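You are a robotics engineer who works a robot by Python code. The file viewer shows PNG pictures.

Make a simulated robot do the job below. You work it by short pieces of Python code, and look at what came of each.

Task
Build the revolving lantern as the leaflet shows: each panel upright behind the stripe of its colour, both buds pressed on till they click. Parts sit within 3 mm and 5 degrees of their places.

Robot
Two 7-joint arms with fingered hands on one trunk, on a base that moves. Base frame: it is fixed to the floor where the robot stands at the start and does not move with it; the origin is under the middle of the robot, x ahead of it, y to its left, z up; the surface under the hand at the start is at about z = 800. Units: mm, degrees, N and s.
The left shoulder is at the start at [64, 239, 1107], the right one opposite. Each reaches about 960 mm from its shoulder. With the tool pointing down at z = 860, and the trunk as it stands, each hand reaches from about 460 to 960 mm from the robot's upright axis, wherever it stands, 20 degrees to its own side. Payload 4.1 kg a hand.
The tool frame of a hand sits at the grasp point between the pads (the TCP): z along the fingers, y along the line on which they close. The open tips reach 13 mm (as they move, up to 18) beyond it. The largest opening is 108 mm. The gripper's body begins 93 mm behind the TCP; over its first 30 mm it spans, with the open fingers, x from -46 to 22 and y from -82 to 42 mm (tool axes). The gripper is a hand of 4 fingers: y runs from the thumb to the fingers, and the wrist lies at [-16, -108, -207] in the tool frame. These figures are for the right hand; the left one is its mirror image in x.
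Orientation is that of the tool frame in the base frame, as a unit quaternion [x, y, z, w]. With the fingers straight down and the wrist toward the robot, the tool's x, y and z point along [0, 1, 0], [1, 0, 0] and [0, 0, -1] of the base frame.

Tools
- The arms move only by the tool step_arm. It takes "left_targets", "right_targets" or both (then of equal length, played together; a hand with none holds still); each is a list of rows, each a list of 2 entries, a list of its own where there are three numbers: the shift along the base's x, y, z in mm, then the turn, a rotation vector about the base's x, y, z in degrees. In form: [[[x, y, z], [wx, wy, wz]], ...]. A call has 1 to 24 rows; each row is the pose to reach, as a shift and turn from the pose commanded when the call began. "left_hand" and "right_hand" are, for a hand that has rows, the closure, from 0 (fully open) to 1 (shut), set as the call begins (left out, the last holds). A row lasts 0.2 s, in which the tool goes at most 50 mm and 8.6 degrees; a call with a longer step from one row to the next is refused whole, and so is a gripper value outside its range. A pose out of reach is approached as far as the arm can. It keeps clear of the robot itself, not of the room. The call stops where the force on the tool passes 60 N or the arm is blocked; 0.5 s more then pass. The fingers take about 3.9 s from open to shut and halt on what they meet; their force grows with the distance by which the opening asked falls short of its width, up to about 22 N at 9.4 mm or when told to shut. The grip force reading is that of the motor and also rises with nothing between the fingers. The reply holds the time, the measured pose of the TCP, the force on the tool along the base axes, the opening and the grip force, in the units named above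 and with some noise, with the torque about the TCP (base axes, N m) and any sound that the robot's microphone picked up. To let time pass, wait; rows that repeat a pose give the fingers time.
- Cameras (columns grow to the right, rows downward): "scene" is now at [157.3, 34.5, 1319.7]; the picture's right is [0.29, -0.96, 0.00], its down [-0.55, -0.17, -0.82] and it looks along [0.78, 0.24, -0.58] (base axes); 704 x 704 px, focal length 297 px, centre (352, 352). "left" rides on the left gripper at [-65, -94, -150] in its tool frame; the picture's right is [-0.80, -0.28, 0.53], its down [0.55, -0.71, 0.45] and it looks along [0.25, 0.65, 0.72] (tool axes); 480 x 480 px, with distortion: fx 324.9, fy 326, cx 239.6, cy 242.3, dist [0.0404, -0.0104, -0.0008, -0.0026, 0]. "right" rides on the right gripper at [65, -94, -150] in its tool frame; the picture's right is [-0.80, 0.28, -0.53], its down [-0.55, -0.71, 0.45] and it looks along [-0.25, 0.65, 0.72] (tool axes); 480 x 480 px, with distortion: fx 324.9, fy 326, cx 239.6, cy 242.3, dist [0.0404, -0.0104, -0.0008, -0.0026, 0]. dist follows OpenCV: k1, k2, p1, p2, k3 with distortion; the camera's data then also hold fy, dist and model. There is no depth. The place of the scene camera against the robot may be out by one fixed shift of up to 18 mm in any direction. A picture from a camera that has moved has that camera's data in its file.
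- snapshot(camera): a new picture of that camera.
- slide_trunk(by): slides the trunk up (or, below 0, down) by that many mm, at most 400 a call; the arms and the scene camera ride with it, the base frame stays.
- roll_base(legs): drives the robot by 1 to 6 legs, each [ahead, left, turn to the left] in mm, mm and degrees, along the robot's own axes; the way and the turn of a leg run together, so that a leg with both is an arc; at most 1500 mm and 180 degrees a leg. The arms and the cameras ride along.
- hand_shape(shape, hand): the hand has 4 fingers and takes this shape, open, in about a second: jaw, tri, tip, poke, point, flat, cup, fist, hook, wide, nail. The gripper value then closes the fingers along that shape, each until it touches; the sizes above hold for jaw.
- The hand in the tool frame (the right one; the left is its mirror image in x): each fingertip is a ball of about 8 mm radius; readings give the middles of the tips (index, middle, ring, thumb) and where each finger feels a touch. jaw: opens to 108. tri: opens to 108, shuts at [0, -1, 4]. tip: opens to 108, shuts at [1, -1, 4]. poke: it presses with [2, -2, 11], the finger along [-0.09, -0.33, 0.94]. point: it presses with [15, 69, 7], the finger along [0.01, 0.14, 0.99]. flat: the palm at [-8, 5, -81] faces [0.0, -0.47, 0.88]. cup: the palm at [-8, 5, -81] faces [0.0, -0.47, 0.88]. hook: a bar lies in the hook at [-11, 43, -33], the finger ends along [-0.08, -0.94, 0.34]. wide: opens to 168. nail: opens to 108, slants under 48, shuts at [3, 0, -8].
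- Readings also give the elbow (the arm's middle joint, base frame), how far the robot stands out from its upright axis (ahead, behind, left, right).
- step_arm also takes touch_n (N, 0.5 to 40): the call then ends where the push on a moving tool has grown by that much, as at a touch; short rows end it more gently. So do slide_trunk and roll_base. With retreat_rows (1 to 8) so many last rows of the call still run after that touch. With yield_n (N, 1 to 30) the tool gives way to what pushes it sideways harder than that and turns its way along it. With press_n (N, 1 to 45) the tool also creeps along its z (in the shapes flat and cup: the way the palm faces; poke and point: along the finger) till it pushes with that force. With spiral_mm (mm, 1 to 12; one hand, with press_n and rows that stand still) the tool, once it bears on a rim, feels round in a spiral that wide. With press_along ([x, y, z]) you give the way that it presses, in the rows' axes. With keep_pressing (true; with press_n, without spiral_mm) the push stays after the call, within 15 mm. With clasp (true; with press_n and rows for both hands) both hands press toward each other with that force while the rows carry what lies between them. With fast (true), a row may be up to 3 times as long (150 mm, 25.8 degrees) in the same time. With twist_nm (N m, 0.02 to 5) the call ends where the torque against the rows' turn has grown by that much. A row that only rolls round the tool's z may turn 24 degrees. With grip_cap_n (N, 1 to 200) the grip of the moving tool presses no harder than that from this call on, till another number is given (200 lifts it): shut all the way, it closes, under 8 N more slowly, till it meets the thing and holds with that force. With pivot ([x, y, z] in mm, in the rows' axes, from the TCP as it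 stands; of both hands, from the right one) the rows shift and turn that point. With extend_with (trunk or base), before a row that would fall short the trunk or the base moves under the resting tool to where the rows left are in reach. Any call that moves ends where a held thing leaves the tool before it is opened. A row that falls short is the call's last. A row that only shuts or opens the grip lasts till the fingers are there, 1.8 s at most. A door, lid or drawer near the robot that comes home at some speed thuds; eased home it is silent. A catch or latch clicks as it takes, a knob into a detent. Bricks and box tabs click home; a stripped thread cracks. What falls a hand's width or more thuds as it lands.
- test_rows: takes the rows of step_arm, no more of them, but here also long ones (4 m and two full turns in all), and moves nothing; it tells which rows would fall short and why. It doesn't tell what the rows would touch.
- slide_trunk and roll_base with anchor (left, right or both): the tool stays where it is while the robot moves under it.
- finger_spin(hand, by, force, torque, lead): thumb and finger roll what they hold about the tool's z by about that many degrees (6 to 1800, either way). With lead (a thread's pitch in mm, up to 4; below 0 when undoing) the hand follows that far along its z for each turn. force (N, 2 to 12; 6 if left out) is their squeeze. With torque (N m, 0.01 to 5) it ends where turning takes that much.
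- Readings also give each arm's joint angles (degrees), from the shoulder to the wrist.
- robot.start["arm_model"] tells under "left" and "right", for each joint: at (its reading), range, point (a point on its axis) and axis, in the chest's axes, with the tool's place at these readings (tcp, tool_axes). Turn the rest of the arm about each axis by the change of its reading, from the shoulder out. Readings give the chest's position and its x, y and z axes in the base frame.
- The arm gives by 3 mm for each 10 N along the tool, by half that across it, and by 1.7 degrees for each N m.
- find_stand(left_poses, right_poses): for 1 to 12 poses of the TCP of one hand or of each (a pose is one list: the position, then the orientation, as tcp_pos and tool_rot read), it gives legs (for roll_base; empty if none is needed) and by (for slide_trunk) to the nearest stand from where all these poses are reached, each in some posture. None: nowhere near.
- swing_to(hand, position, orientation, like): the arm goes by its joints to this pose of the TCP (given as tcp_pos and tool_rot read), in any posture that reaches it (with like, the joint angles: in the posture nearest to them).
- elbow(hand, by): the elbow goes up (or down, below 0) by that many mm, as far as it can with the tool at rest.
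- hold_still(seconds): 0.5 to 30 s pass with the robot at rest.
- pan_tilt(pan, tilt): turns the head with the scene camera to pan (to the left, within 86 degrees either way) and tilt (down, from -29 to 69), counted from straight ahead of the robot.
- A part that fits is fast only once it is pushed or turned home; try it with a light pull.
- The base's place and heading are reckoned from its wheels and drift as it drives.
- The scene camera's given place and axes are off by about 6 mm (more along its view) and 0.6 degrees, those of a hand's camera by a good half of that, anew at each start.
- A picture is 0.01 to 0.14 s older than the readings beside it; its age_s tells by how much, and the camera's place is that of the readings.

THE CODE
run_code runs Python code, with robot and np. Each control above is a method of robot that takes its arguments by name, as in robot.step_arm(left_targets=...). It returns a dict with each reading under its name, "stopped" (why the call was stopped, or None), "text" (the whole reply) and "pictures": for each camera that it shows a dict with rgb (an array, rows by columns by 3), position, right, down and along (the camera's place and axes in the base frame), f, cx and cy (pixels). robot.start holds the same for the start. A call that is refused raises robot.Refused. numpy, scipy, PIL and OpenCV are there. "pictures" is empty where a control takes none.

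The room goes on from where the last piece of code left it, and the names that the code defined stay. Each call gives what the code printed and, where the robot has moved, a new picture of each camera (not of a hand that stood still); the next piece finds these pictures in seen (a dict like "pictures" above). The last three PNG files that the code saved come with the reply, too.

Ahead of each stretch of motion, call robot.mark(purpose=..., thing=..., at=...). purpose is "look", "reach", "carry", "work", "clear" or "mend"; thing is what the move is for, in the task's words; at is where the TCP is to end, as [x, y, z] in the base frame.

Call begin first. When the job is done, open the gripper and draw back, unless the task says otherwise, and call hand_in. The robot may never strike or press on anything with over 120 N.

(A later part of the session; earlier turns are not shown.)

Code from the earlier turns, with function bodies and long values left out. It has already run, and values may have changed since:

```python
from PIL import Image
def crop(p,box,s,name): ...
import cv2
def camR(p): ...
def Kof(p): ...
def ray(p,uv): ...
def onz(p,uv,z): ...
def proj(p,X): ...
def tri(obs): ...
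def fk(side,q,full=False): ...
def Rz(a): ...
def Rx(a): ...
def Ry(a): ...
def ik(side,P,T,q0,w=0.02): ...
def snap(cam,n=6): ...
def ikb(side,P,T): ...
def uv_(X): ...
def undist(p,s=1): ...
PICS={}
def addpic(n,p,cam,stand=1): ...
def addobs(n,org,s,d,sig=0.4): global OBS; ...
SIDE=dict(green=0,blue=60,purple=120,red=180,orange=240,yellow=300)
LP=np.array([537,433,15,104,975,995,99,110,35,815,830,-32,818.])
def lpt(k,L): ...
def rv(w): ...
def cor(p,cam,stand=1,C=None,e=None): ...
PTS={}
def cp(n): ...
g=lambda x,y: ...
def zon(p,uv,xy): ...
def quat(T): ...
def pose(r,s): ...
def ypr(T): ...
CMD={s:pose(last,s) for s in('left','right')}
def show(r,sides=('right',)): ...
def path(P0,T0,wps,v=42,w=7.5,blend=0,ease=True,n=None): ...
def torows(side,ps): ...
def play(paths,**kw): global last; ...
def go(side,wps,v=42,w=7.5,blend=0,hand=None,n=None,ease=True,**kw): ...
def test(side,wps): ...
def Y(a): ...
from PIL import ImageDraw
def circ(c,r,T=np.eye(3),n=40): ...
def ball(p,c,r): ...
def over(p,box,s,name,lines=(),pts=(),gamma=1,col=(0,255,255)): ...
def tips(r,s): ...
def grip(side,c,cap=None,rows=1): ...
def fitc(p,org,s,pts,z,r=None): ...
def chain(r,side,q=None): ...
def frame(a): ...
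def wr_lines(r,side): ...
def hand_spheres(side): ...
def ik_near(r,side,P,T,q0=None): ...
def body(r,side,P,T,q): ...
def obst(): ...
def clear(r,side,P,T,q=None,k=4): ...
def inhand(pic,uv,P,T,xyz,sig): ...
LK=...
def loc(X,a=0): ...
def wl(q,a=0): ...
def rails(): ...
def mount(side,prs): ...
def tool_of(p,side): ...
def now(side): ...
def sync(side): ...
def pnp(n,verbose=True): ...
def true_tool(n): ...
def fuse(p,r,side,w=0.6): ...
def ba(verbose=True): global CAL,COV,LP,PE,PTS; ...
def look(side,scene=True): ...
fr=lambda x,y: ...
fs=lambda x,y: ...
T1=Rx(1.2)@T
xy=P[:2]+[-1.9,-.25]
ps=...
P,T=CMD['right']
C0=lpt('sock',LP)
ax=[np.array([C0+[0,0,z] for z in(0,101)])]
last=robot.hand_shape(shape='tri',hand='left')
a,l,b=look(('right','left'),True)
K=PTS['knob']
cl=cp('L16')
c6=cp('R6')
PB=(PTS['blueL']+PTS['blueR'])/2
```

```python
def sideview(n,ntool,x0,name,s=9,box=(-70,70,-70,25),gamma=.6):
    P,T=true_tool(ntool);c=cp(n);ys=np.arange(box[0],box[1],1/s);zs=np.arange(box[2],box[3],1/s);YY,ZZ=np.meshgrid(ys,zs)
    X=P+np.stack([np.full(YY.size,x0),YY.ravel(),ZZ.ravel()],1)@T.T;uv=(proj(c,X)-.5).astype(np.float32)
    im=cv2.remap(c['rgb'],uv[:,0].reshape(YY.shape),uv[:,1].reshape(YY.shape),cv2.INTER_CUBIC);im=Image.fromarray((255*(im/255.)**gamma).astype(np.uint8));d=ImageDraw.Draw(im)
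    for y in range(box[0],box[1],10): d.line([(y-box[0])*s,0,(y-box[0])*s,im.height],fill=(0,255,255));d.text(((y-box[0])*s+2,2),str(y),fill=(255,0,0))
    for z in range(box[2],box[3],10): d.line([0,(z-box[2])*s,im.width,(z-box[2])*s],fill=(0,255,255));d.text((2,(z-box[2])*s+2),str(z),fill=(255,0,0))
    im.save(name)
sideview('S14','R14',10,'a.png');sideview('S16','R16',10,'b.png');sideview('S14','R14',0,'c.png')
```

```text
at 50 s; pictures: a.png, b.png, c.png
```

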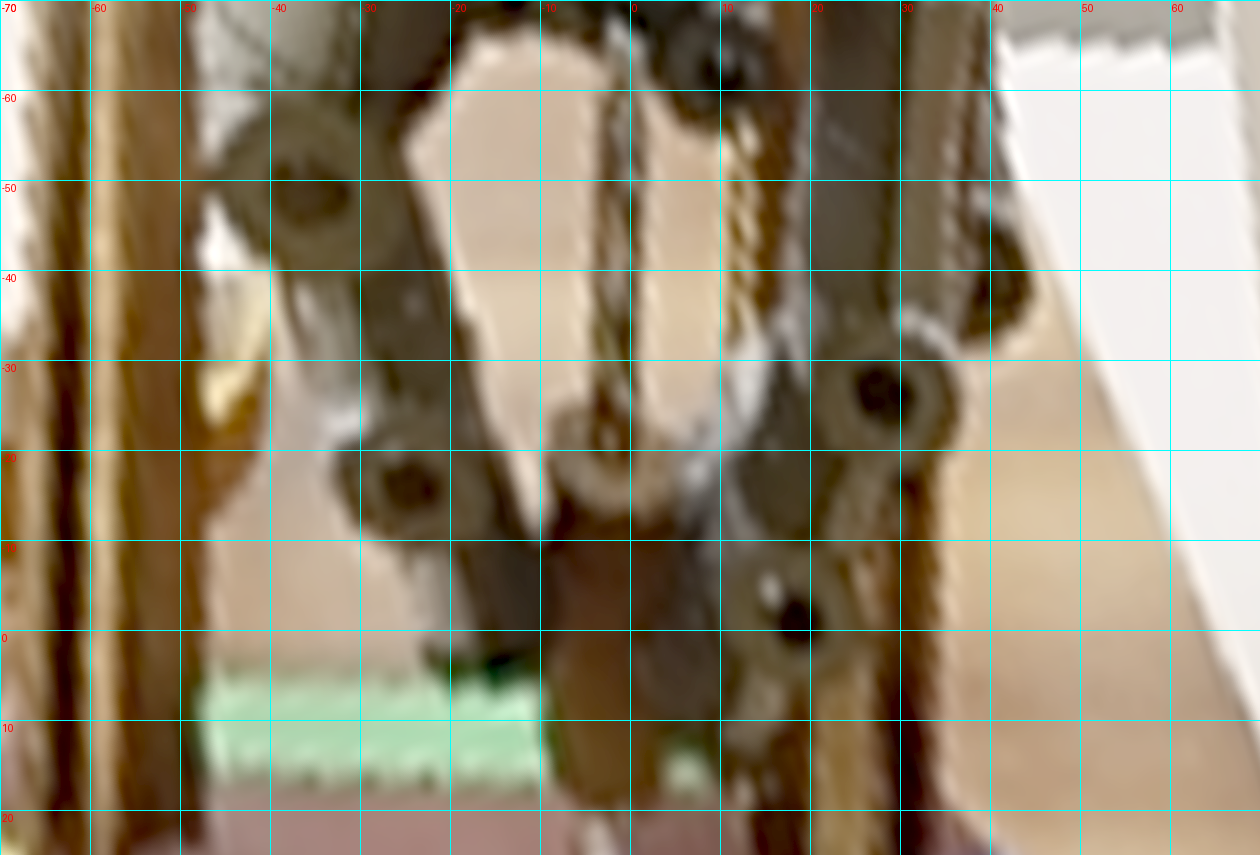

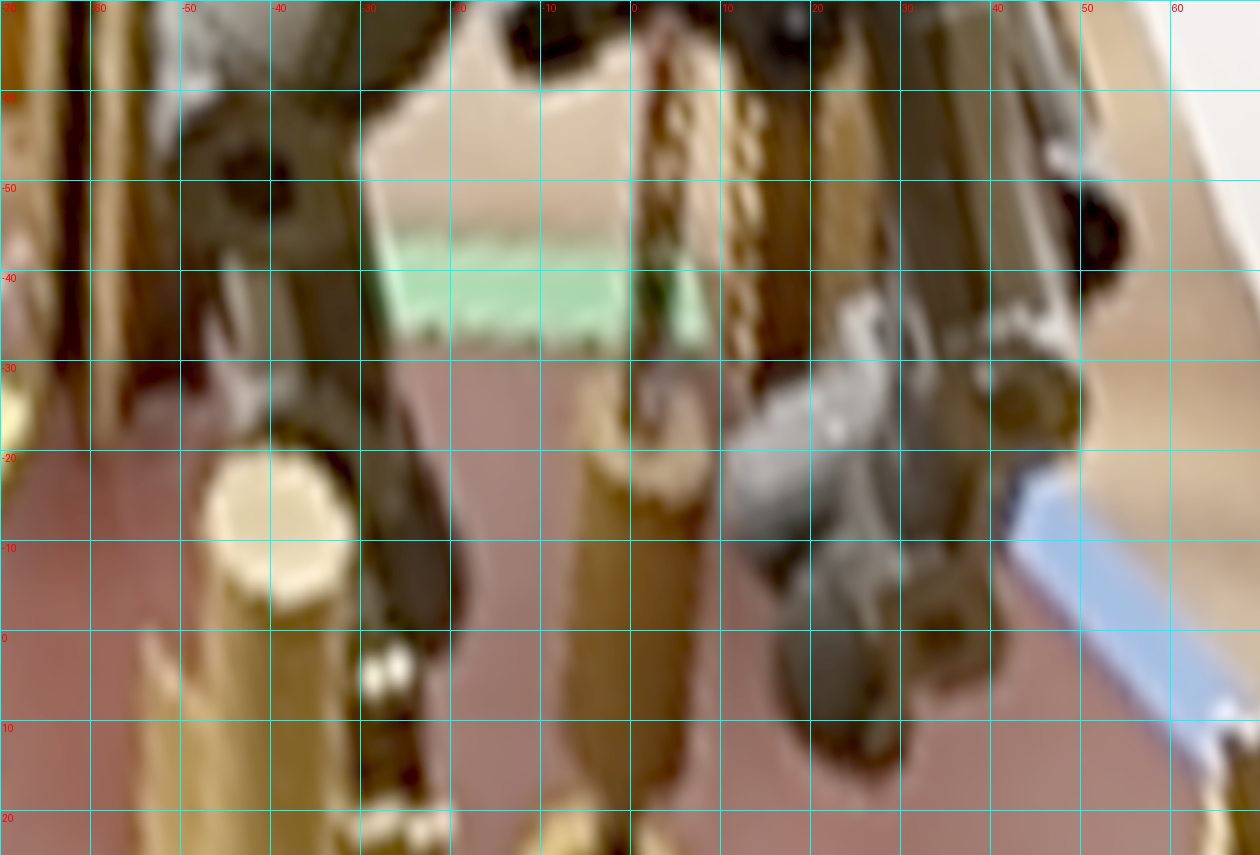

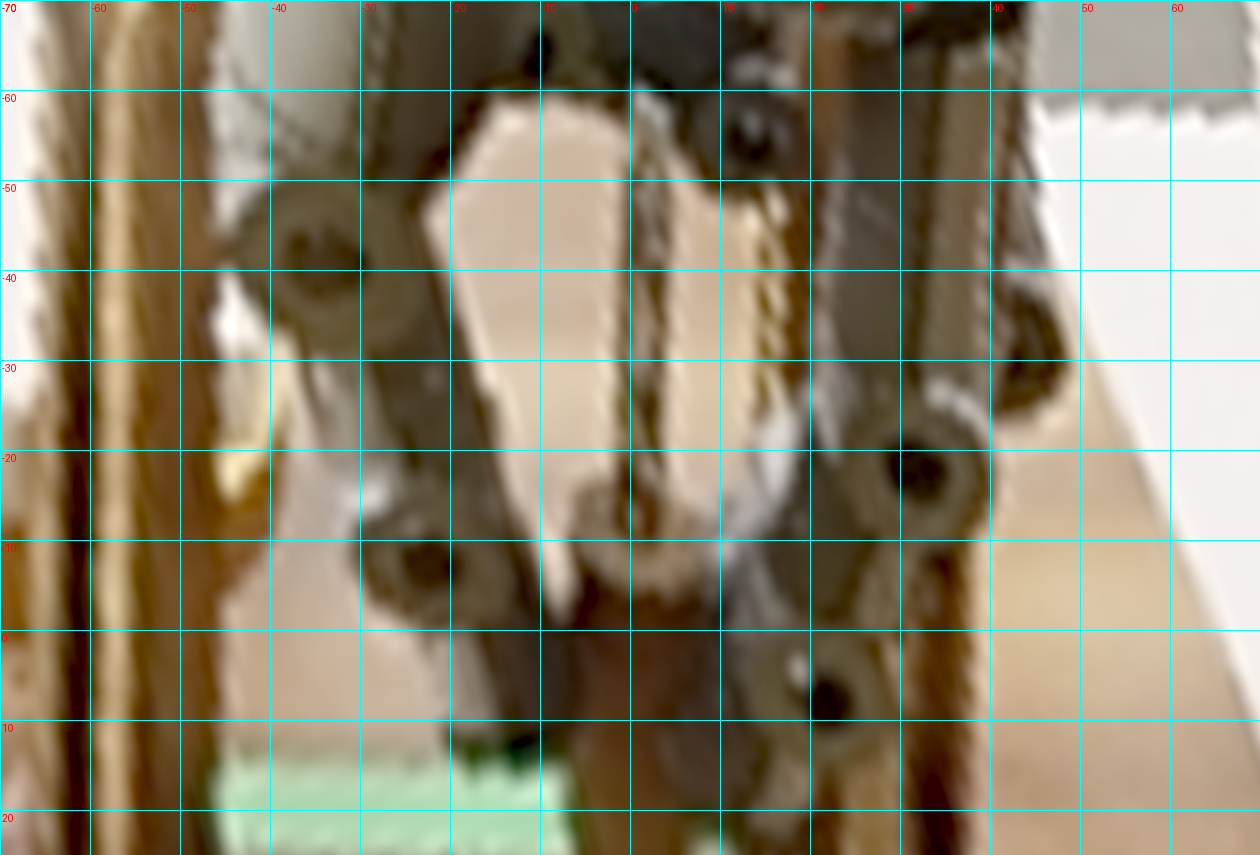

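```python
P0,T0=CMD['right'];K=PTS['knob']
wr=[(P0+[0,0,135],Y(100)),([600,370,1035],Y(62)),([PB[0],PB[1],1010],Y(17.5))]
wlft=[([K[0]-15,K[1]-4,990],Y(33)),([K[0],K[1],935],Y(35))]
pr=path(P0,T0,wr,35,7.5,15);pl=path(*CMD['left'],wlft,35,7.5,20,n=len(pr));print(len(pr));print(np.array([p[0] for p in pr]))
test('right',wr);test('left',wlft+[([K[0],K[1],890],Y(35)),([K[0],K[1],1110],Y(20)),([525,436,1110],Y(-46)),([525,436,940],Y(-46))])
robot.mark(purpose="reach",thing="the drum",at=[K[0],K[1],891])
play({'right':pr,'left':pl},left_hand=0.6)
a,l,b=look(('right','left'),True)
C0=lpt('sock',LP);ax=[np.array([C0+[0,0,z] for z in(0,99.5)])]
PK=[c+e for c in SIDE for e in 'LR']
over(cp(a),(0,150,330,480),4,'a.png',pts=[PTS[k] for k in PK]+[lpt(k,LP) for k in LK])
over(cp(l),(180,150,480,450),4,'b.png',pts=[PTS[k] for k in('knob','holeL','lo90','li90','lo150','lo30')])
over(cp(b),(150,350,270,490),9,'c.png',ax,pts=[lpt(k,LP) for k in LK],gamma=.8)
```

```text
16
[[ 525.2  434.8  906.2]
 [ 525.2  434.8  941.1]
 [ 525.2  434.8  976. ]
 [ 526.   434.  1009.1]
 [ 535.4  426.  1023.4]
 [ 549.9  413.3 1026.3]
 [ 564.7  400.6 1028.9]
 [ 579.4  387.8 1031.4]
 [ 594.2  375.  1033.7]
 [ 610.6  361.6 1032.4]
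 [ 628.2  347.7 1028.3]
 [ 645.8  333.7 1024.1]
 [ 663.4  319.8 1019.9]
 [ 680.9  305.8 1015.7]
 [ 698.5  291.9 1011.5]
 [ 704.7  287.  1010. ]]
every row is in reach
right fingertips at the last pose, as now bent (base frame): [[723.0, 303.0, 1005.0], [728.0, 286.0, 1006.0], [704.0, 259.0, 1070.0], [681.0, 278.0, 1007.0]]
left hand would fall short: row 6 (row 6: the arm would meet the other arm; short by 163.0 mm and 0.0 degrees; another posture of the arm reaches the last pose; with extend_with the robot looks for a place from which the rows are in reach)
left fingertips at the last pose, as now bent (base frame): [[559.0, 383.0, 937.0], [574.0, 396.0, 937.0], [538.0, 458.0, 996.0], [486.0, 483.0, 939.0]]
t 54.5 stopped: None
right [ 703.8  285.9 1011.3] ypr [17.5, -0.04, -0.25] F [-0.1, 0.3, -0.8] Tq [-0.02, 0.02, -0.02] w 29.7 gf 0.1 
  tips [[9.3, 23.1, 4.9], [-8.3, 22.8, 3.9], [-26.6, -8.4, -60.6], [-1.8, -23.9, 3.5]] 
  q [80.8, 50.9, -62.3, 108.2, 59.5, -84.4, 70.0] elbow [505.6, -81.9, 1138.4]
left [394.3 877.6 936. ] ypr [34.72, 0.25, -0.26] F [0.1, -0.2, -0.6] Tq [-0.02, 0.02, 0.0] w 43.4 gf 0.0 
  tips [[-8.6, 29.3, 3.8], [10.3, 29.2, 3.5], [27.2, -8.3, -59.6], [2.0, -29.9, 3.7]] 
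  q [8.0, 97.9, -12.1, 122.4, 61.4, -62.3, 64.2] elbow [-48.6, 852.7, 1153.3]
   left joints allow a turn about the tool's z of : [220.0, -120.0]
   right joints allow a turn about the tool's z of : [130.0, -140.0]
  chest [-5.9, 228.9, 1103.2] [-5.6, 228.3, 14.2]
R17 [ 703.4  286.1 1011.4] [17.48, -0.07, -0.25]
L17 [394.4 877.9 936.1] [34.73, 0.19, -0.2]
at 55 s; pictures: scene, right, left, a.png, b.png, c.png
```

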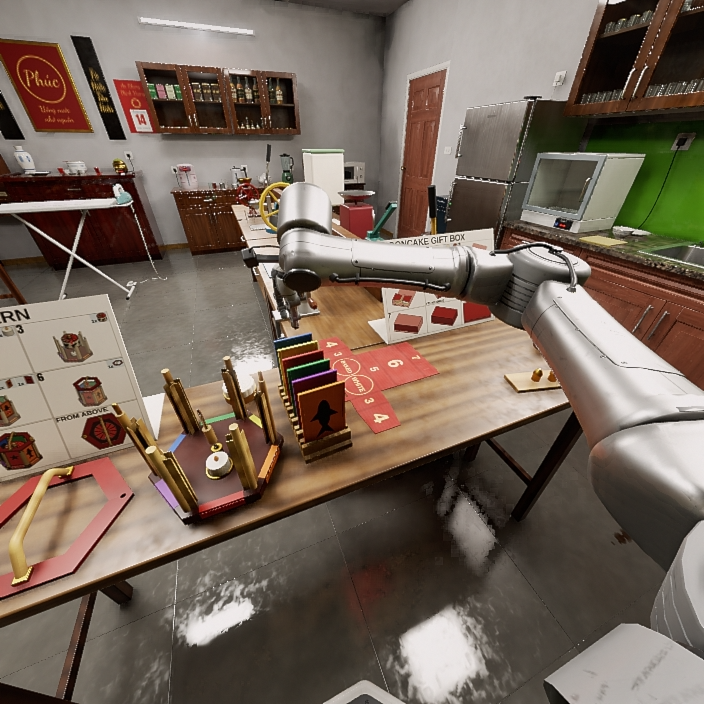

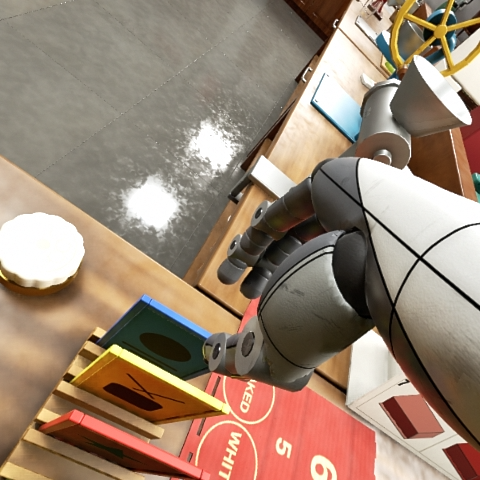

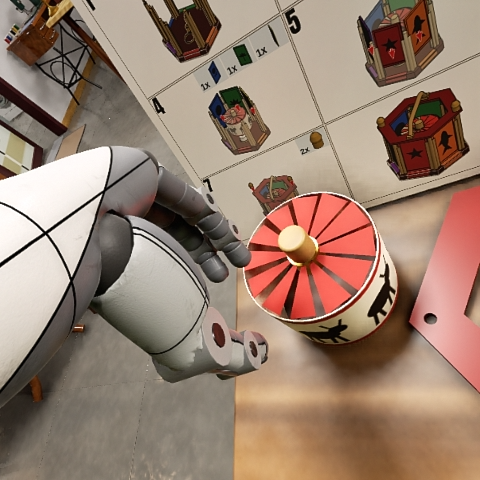

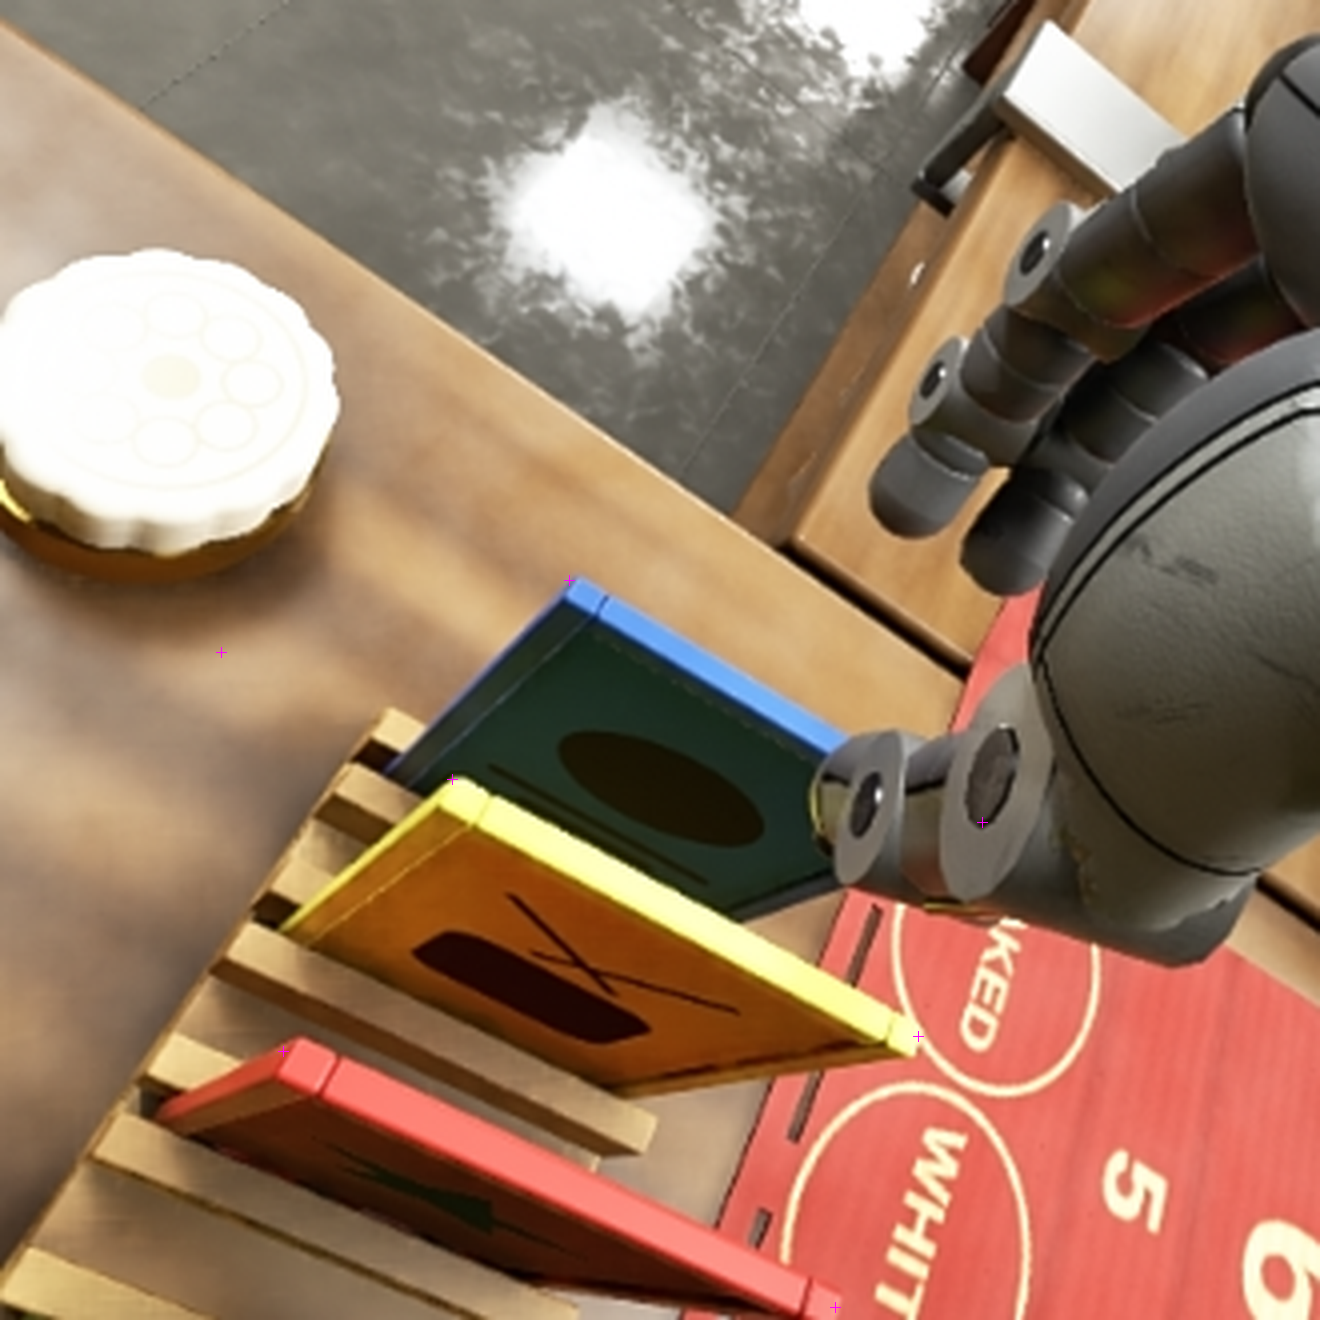

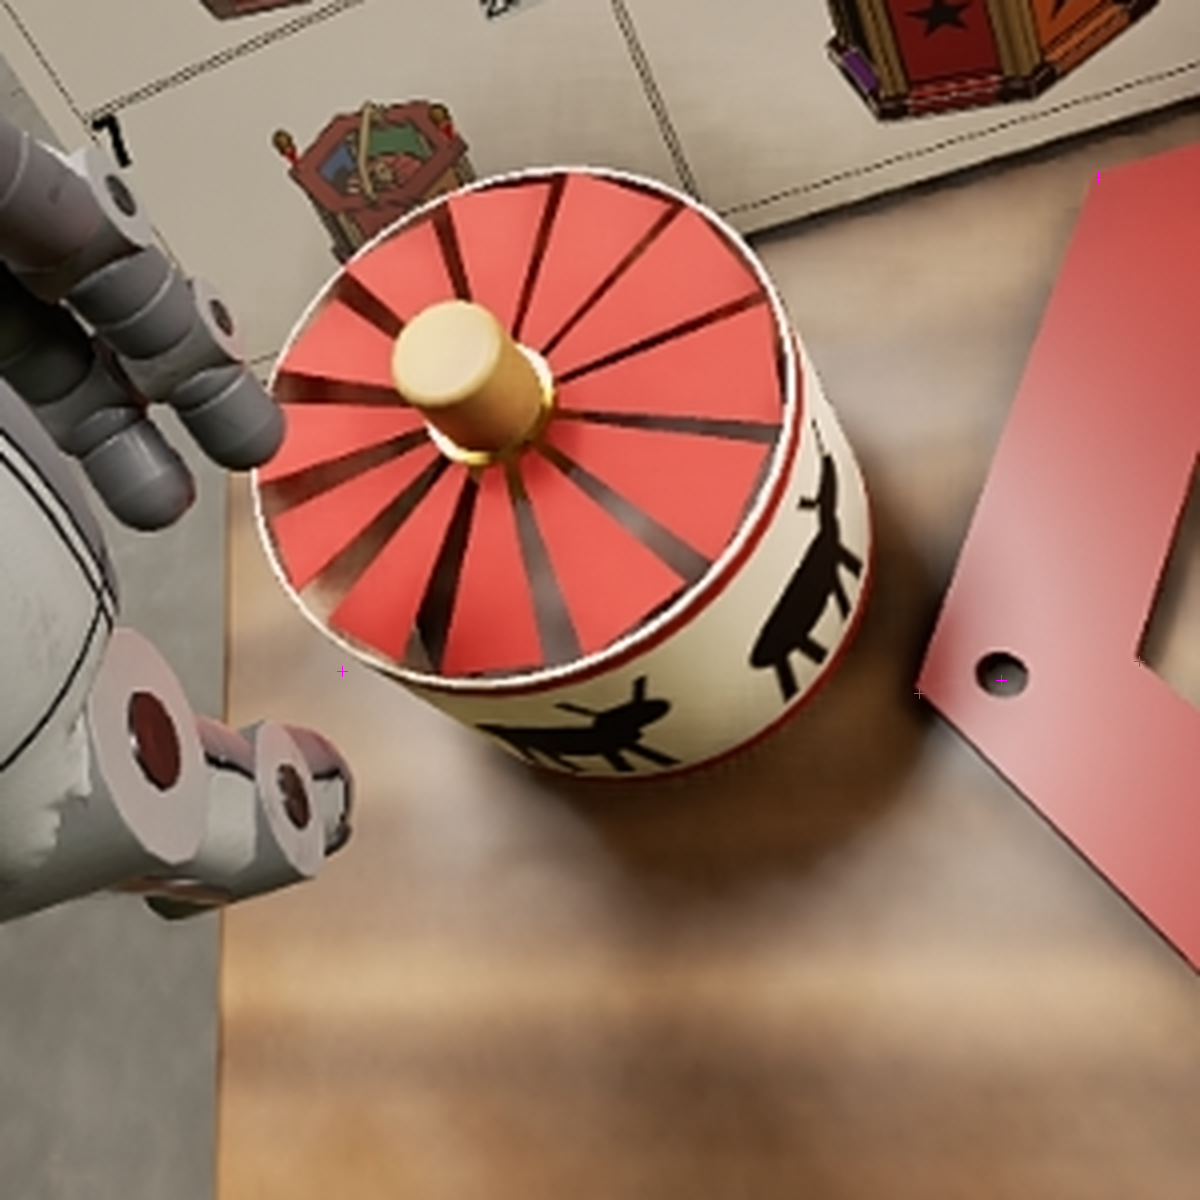

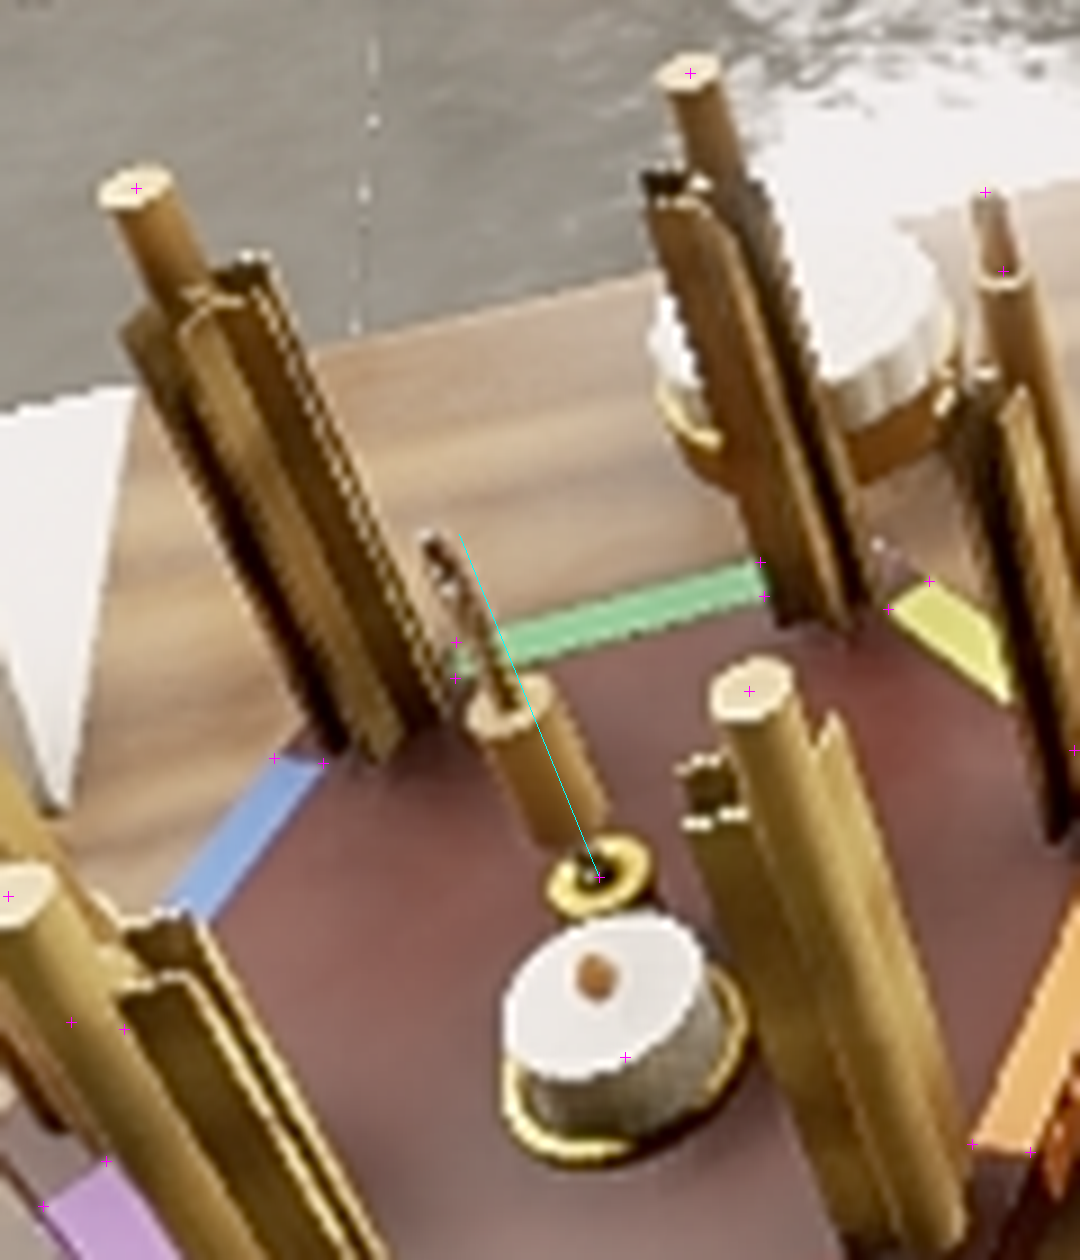

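```python
print(last['text'][-600:])
addobs('L17',(180,150),4,{'holeL':(1002,674),'lo90':(919,686),'li90':(1136,654),'lo30':(1096,172)})
addobs('R17',(0,150),4,{'blueL':(571,584),'yellowL':(451,788),'yellowR':(918,1042),'redL':(289,1056),'redR':(838,1311)},0.6)
addobs('S17',(150,350),9,{'P330':(689,74),'P210':(750,690),'P30':(135,189),'sock':(599,877),'purple_i-':(108,1159),'yellow_i+':(889,610),'yellow_o+':(928,581),'blue_i-':(324,765),'blue_o-':(277,758)})
ba(['L17','R17','S17'])
cl=cp('L17')
f=fitc(cl,(180,150),4,[(391,362),(410,320),(455,300),(492,315),(503,350),(480,392),(440,406),(405,395)],K[2]);print(f)
for z in(870,874,878):print(fitc(cl,(180,150),4,[(253,490),(275,370),(345,265),(450,192),(560,169),(680,197),(765,280),(795,400),(765,510),(690,605),(590,665),(480,686),(370,660),(290,595)],z))
for k in PK: print(k,PTS[k])
cs=cp('S17');print('tip',onz(cs,fs(427,533),945),'sleeve',onz(cs,fs(511,706),897),lpt('sock',LP))
Ln=snap('left');print(np.abs(Ln['rgb'].astype(float)-PICS['L17']['p']['rgb']).mean())
over(cp('R16'),(220,0,340,120),7,'a.png',pts=[PTS['knob']])
```

```text
s: [[9.3, 23.1, 4.9], [-8.3, 22.8, 3.9], [-26.6, -8.4, -60.6], [-1.8, -23.9, 3.5]]
right_joint angles: [80.8, 50.9, -62.3, 108.2, 59.5, -84.4, 70.0]
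right_elbow: [505.6, -81.9, 1138.4]
left joints allow a turn about the tool's z of: [220.0, -120.0]
right joints allow a turn about the tool's z of: [130.0, -140.0]
trunk travel left (down, up): [-609.0, 331.0]
robot x, y, heading: [-5.6, 228.3, 14.2]
stands out: [771.0, 289.0, 695.0, 493.0]
chest position: [-5.9, 228.9, 1103.2]
chest axes: [[0.9697, 0.2441, -0.0036], [-0.2441, 0.9697, -0.0012], [0.0032, 0.0021, 1.0]]
head pan, tilt: [-21.9, 34.9]
L17 4 rms 0.06 [-0.43, 0.01, -0.11, 0.0, 0.03, -0.0] []
R17 5 rms 0.19 [0.17, 0.44, 0.29, 0.02, -0.02, 0.0] []
S17 9 rms 0.12 [-0.15, -0.1, 0.07, 0.01, 0.0, -0.01] []
scene [-3.04, 1.35, 3.55, 0.19, 0.01, 0.16] [1.13, 3.22, 2.5, 0.07, 0.08, 0.06]
left [0.92, 4.11, -4.53, 0.02, 0.15, 0.18] [1.19, 1.13, 1.43, 0.1, 0.09, 0.1]
right [1.15, -0.1, -2.37, -0.11, 0.01, 0.01] [0.78, 0.73, 1.17, 0.06, 0.06, 0.07]
{'cx': (525.12, 0.55), 'cy': (435.72, 0.54), 'yaw': (14.07, 0.08), 'Rp': (103.31, 0.19), 'zpost': (975.64, 1.44), 'zpeg': (994.78, 1.44), 'ai': (90.5, 0.16), 'ao': (102.27, 0.19), 'h': (34.11, 0.08), 'zs': (824.63, 1.52), 'zsock': (845.64, 1.55), 'rx': (-32.76, 0.51), 'zring': (829.05, 1.9)}
(array([454. , 870.3, 896.7]), np.float64(11.12), array([445.9, 352.5]), np.float64(0.31))
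(array([455.5, 872.2, 870. ]), np.float64(56.12), array([493.2, 406.9]), np.float64(0.42))
(array([453.6, 870.3, 874. ]), np.float64(55.09), array([493.2, 406.9]), np.float64(0.41))
(array([451.6, 868.3, 878. ]), np.float64(54.06), array([493.2, 406.9]), np.float64(0.4))
greenL [590.7 296.2 961. ]
greenR [614.6 215.1 961. ]
blueL [691.7 327.7 962.5]
blueR [717.7 246.2 961.1]
purpleL [555.9 285.3 960.9]
purpleR [580.2 204.6 960.4]
redL [622.8 306.3 962.1]
redR [647.6 225.5 961.5]
orangeL [520.2 274.5 961.7]
orangeR [544.8 193.8 961.2]
yellowL [657.8 316.9 962.3]
yellowR [682.2 235.8 961.6]
tip [526.3 441.7 945. ] sleeve [526.5 439.8 897. ] [525.1 435.7 845.6]
0.6531105324074075
at 55 s; pictures: a.png
```

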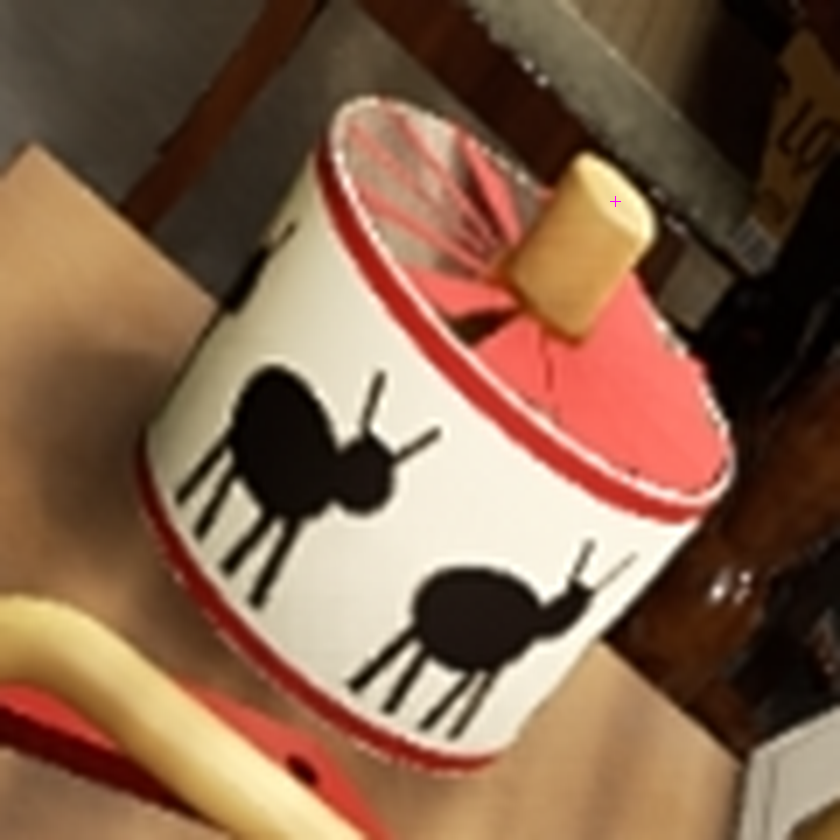

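```python
CMD['left']=true_tool('L17');T=Y(33);K1=np.array([453.9,870.3,896.7]);tg=K1-T@[0.3,.8,0]
robot.mark(purpose="reach",thing="the drum",at=[tg[0],tg[1],891])
go('left',[([tg[0],tg[1],926],T),([tg[0],tg[1],891],T)],v=20,blend=6)
l,=look('left',False);P,T=CMD['left']
over(cp(l),(150,130,450,430),4,'b.png',[circ(P+T@[.3,.8,-5.7],11)],pts=[PTS[k] for k in('holeL','lo90','li90','lo150','lo30')]+[K1])
```

```text
t 56.2 stopped: None
left [453.8 869.1 890.5] ypr [33.18, 0.16, 0.05] F [-0.2, 0.2, -0.6] Tq [-0.01, 0.02, -0.01] w 43.4 gf 0.1 
  tips [[-8.6, 29.3, 3.8], [10.3, 29.2, 3.5], [27.2, -8.3, -59.6], [2.0, -29.9, 3.7]] 
  q [23.6, 82.5, -24.6, 115.9, 52.5, -70.1, 60.2] elbow [9.5, 860.7, 1065.5]
   left joints allow a turn about the tool's z of : [210.0, -120.0]
  chest [-4.9, 230.0, 1101.6] [-5.7, 228.3, 14.2]
L18 [453.9 869.1 890.7] [33.19, 0.08, 0.04]
at 56 s; pictures: scene, left, b.png
```

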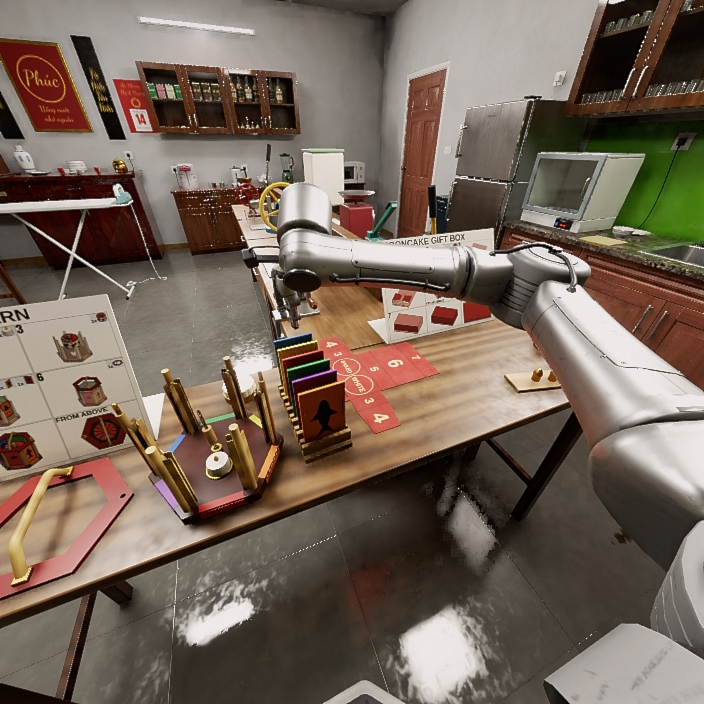

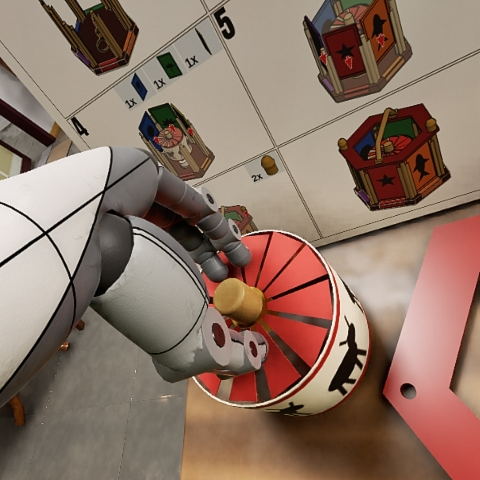

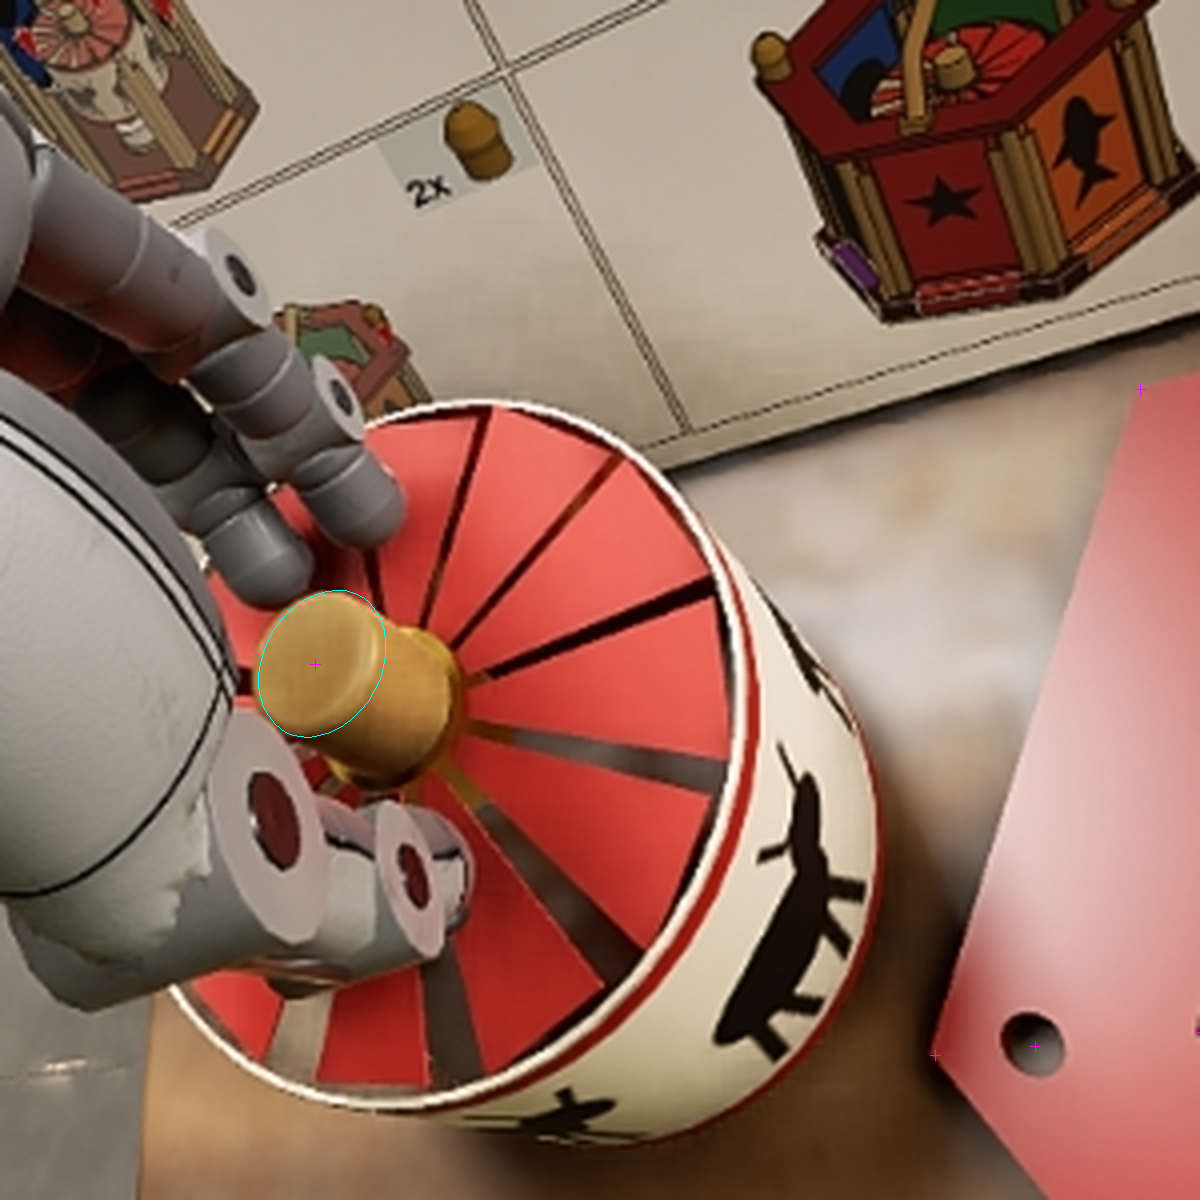

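```python
addobs('L18',(150,130),4,{'holeL':(1033,1044),'lo90':(932,1055),'lo30':(1138,388),'knob1':(319,663)});addobs('L17',(180,150),4,{'knob1':(446,352.5)})
grip('left',1.0,cap=6,rows=2)
l,=look('left',False);P,T=CMD['left']
over(cp(l),(150,200,390,440),5,'b.png',[circ(P+T@[.3,.8,-5.7],11),circ(P+T@[.3,.8,16.7],55)],pts=[K1])
test('left',[(P+[0,0,60],T),([440,760,1110],Y(10)),([526,441,1115],Y(-46)),([526,441,950],Y(-46))])
```

```text
t 58.3 stopped: None
left [453.5 869.2 890.7] ypr [33.18, 0.16, 0.05] F [0.2, -0.2, -0.4] Tq [0.04, 0.01, 0.0] w 15.3 gf 6.2 
  tips [[-9.7, 11.2, 3.3], [8.3, 13.5, 4.4], [27.3, -7.9, -65.6], [1.5, -18.9, 2.4]] 
  q [23.6, 82.5, -24.6, 115.9, 52.5, -70.1, 60.2] elbow [9.5, 860.7, 1065.5]
   left_mean force : [-0.02, 0.07, 0.2]
   left_touch : [[-6.5, 6.4, 3.7], [6.4, 8.5, 3.8], None, [-0.2, -13.0, 3.1]]
   right_mean force : [-0.04, -0.16, 0.15]
   left joints allow a turn about the tool's z of : [210.0, -120.0]
  chest [-5.0, 230.1, 1101.5] [-5.7, 228.3, 14.2]
L19 [453.7 869.2 890.9] [33.2, 0.07, 0.03]
every row is in reach
left fingertips at the last pose, as now bent (base frame): [[526.0, 425.0, 946.0], [541.0, 437.0, 946.0], [539.0, 465.0, 1016.0], [513.0, 455.0, 947.0]]
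at 58 s; pictures: scene, left, b.png
```

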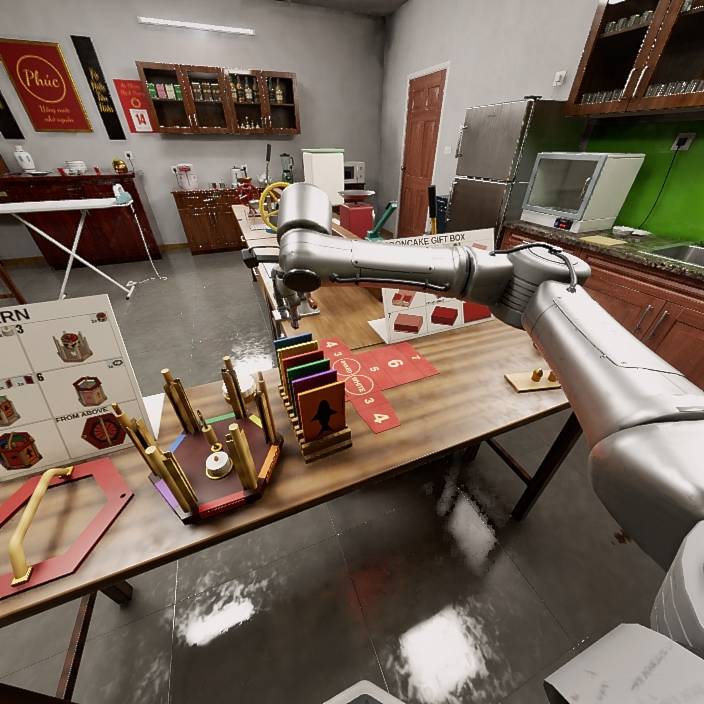

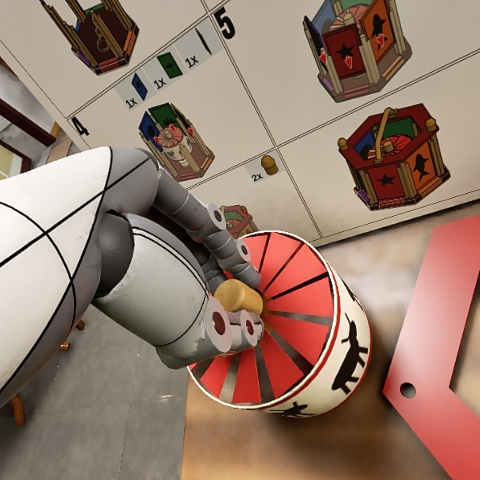

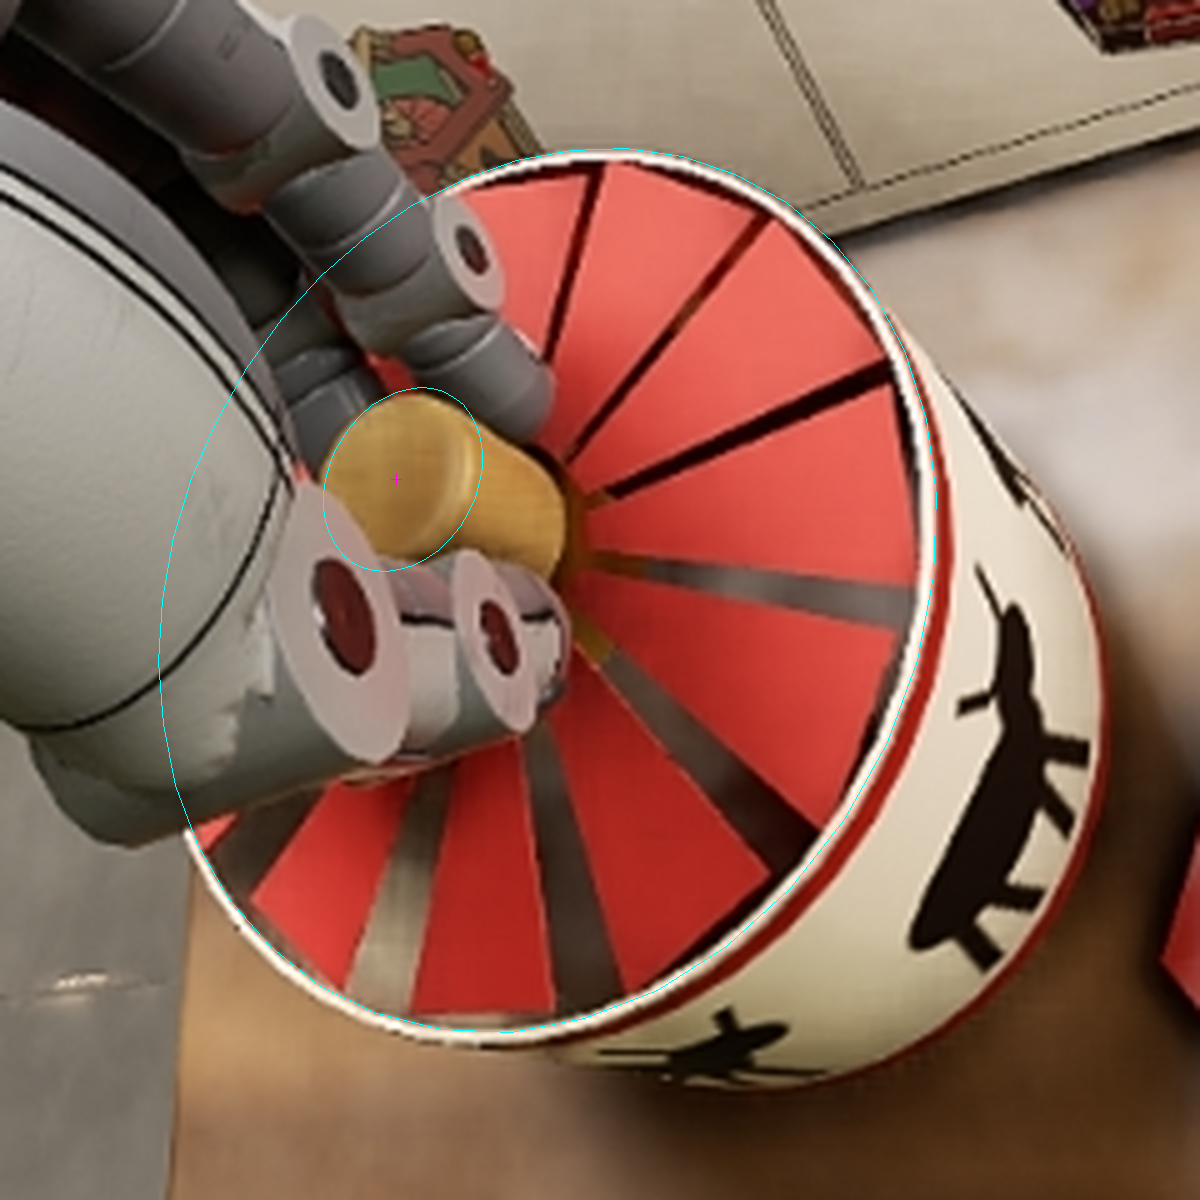

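```python
P,T=CMD['left']
robot.mark(purpose="carry",thing="the drum",at=[525,436,962])
wps=[(P+[-8,-2,45],T),([460,700,1110],Y(-5)),([526,441,1115],Y(-50)),([526,441,1055],Y(-50))]
ps=path(P,T,wps,38,7,14);print(np.array([p[0] for p in ps]))
play({'left':ps})
l,b=look('left',True);P,T=CMD['left']
cs_=[circ(P+T@[.3,.3,-5.7],11),circ(P+T@[.3,.3,16.7],55),circ(P+T@[.3,.3,89.7],55)]
over(cp(l),(150,150,480,480),4,'a.png',cs_,pts=[lpt(k,LP) for k in LK]+[PTS[k] for k in PK])
over(cp(l),(150,0,480,240),4,'b.png',pts=[lpt(k,LP) for k in LK]+[PTS[k] for k in PK])
over(cp(b),(100,320,290,530),6,'c.png',cs_,pts=[lpt(k,LP) for k in LK],gamma=.8)
```

```text
[[ 450.2  868.2  910.5]
 [ 446.7  858.7  943.1]
 [ 448.4  834.7  969.7]
 [ 450.6  809.5  995.9]
 [ 452.8  784.4 1022.1]
 [ 454.9  759.2 1048.3]
 [ 457.1  734.1 1074.5]
 [ 459.5  708.5 1099.8]
 [ 465.9  677.2 1110.2]
 [ 474.8  642.  1111.1]
 [ 483.8  606.7 1111.8]
 [ 492.8  571.5 1112.5]
 [ 501.7  536.2 1113.2]
 [ 510.7  501.  1113.8]
 [ 519.7  465.9 1114.3]
 [ 525.6  442.7 1102.3]
 [ 526.   441.  1067.7]
 [ 526.   441.  1055. ]]
t 63.1 stopped: None
left [ 525.5  441.1 1056.3] ypr [-49.87, -0.25, 0.03] F [-0.3, 0.2, -0.3] Tq [0.03, -0.01, 0.0] w 14.5 gf 6.2 
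  tips [[-8.9, 10.6, 5.0], [8.3, 13.5, 4.4], [26.3, -4.6, -70.7], [1.5, -18.9, 2.4]] 
  q [69.4, 50.4, -33.9, 121.1, 88.1, -84.1, 17.4] elbow [275.1, 762.8, 1083.0]
   left_touch : [[-6.2, 5.3, 4.7], [7.4, 8.0, 4.5], None, [0.0, -11.6, 3.5]]
   left joints allow a turn about the tool's z of : [180.0, -190.0]
  chest [-4.0, 228.7, 1101.6] [-5.7, 228.3, 14.2]
L20 [ 526.5  440.8 1056.3] [-49.83, -0.24, 0.08]
at 63 s; pictures: scene, left, a.png, b.png, c.png
```

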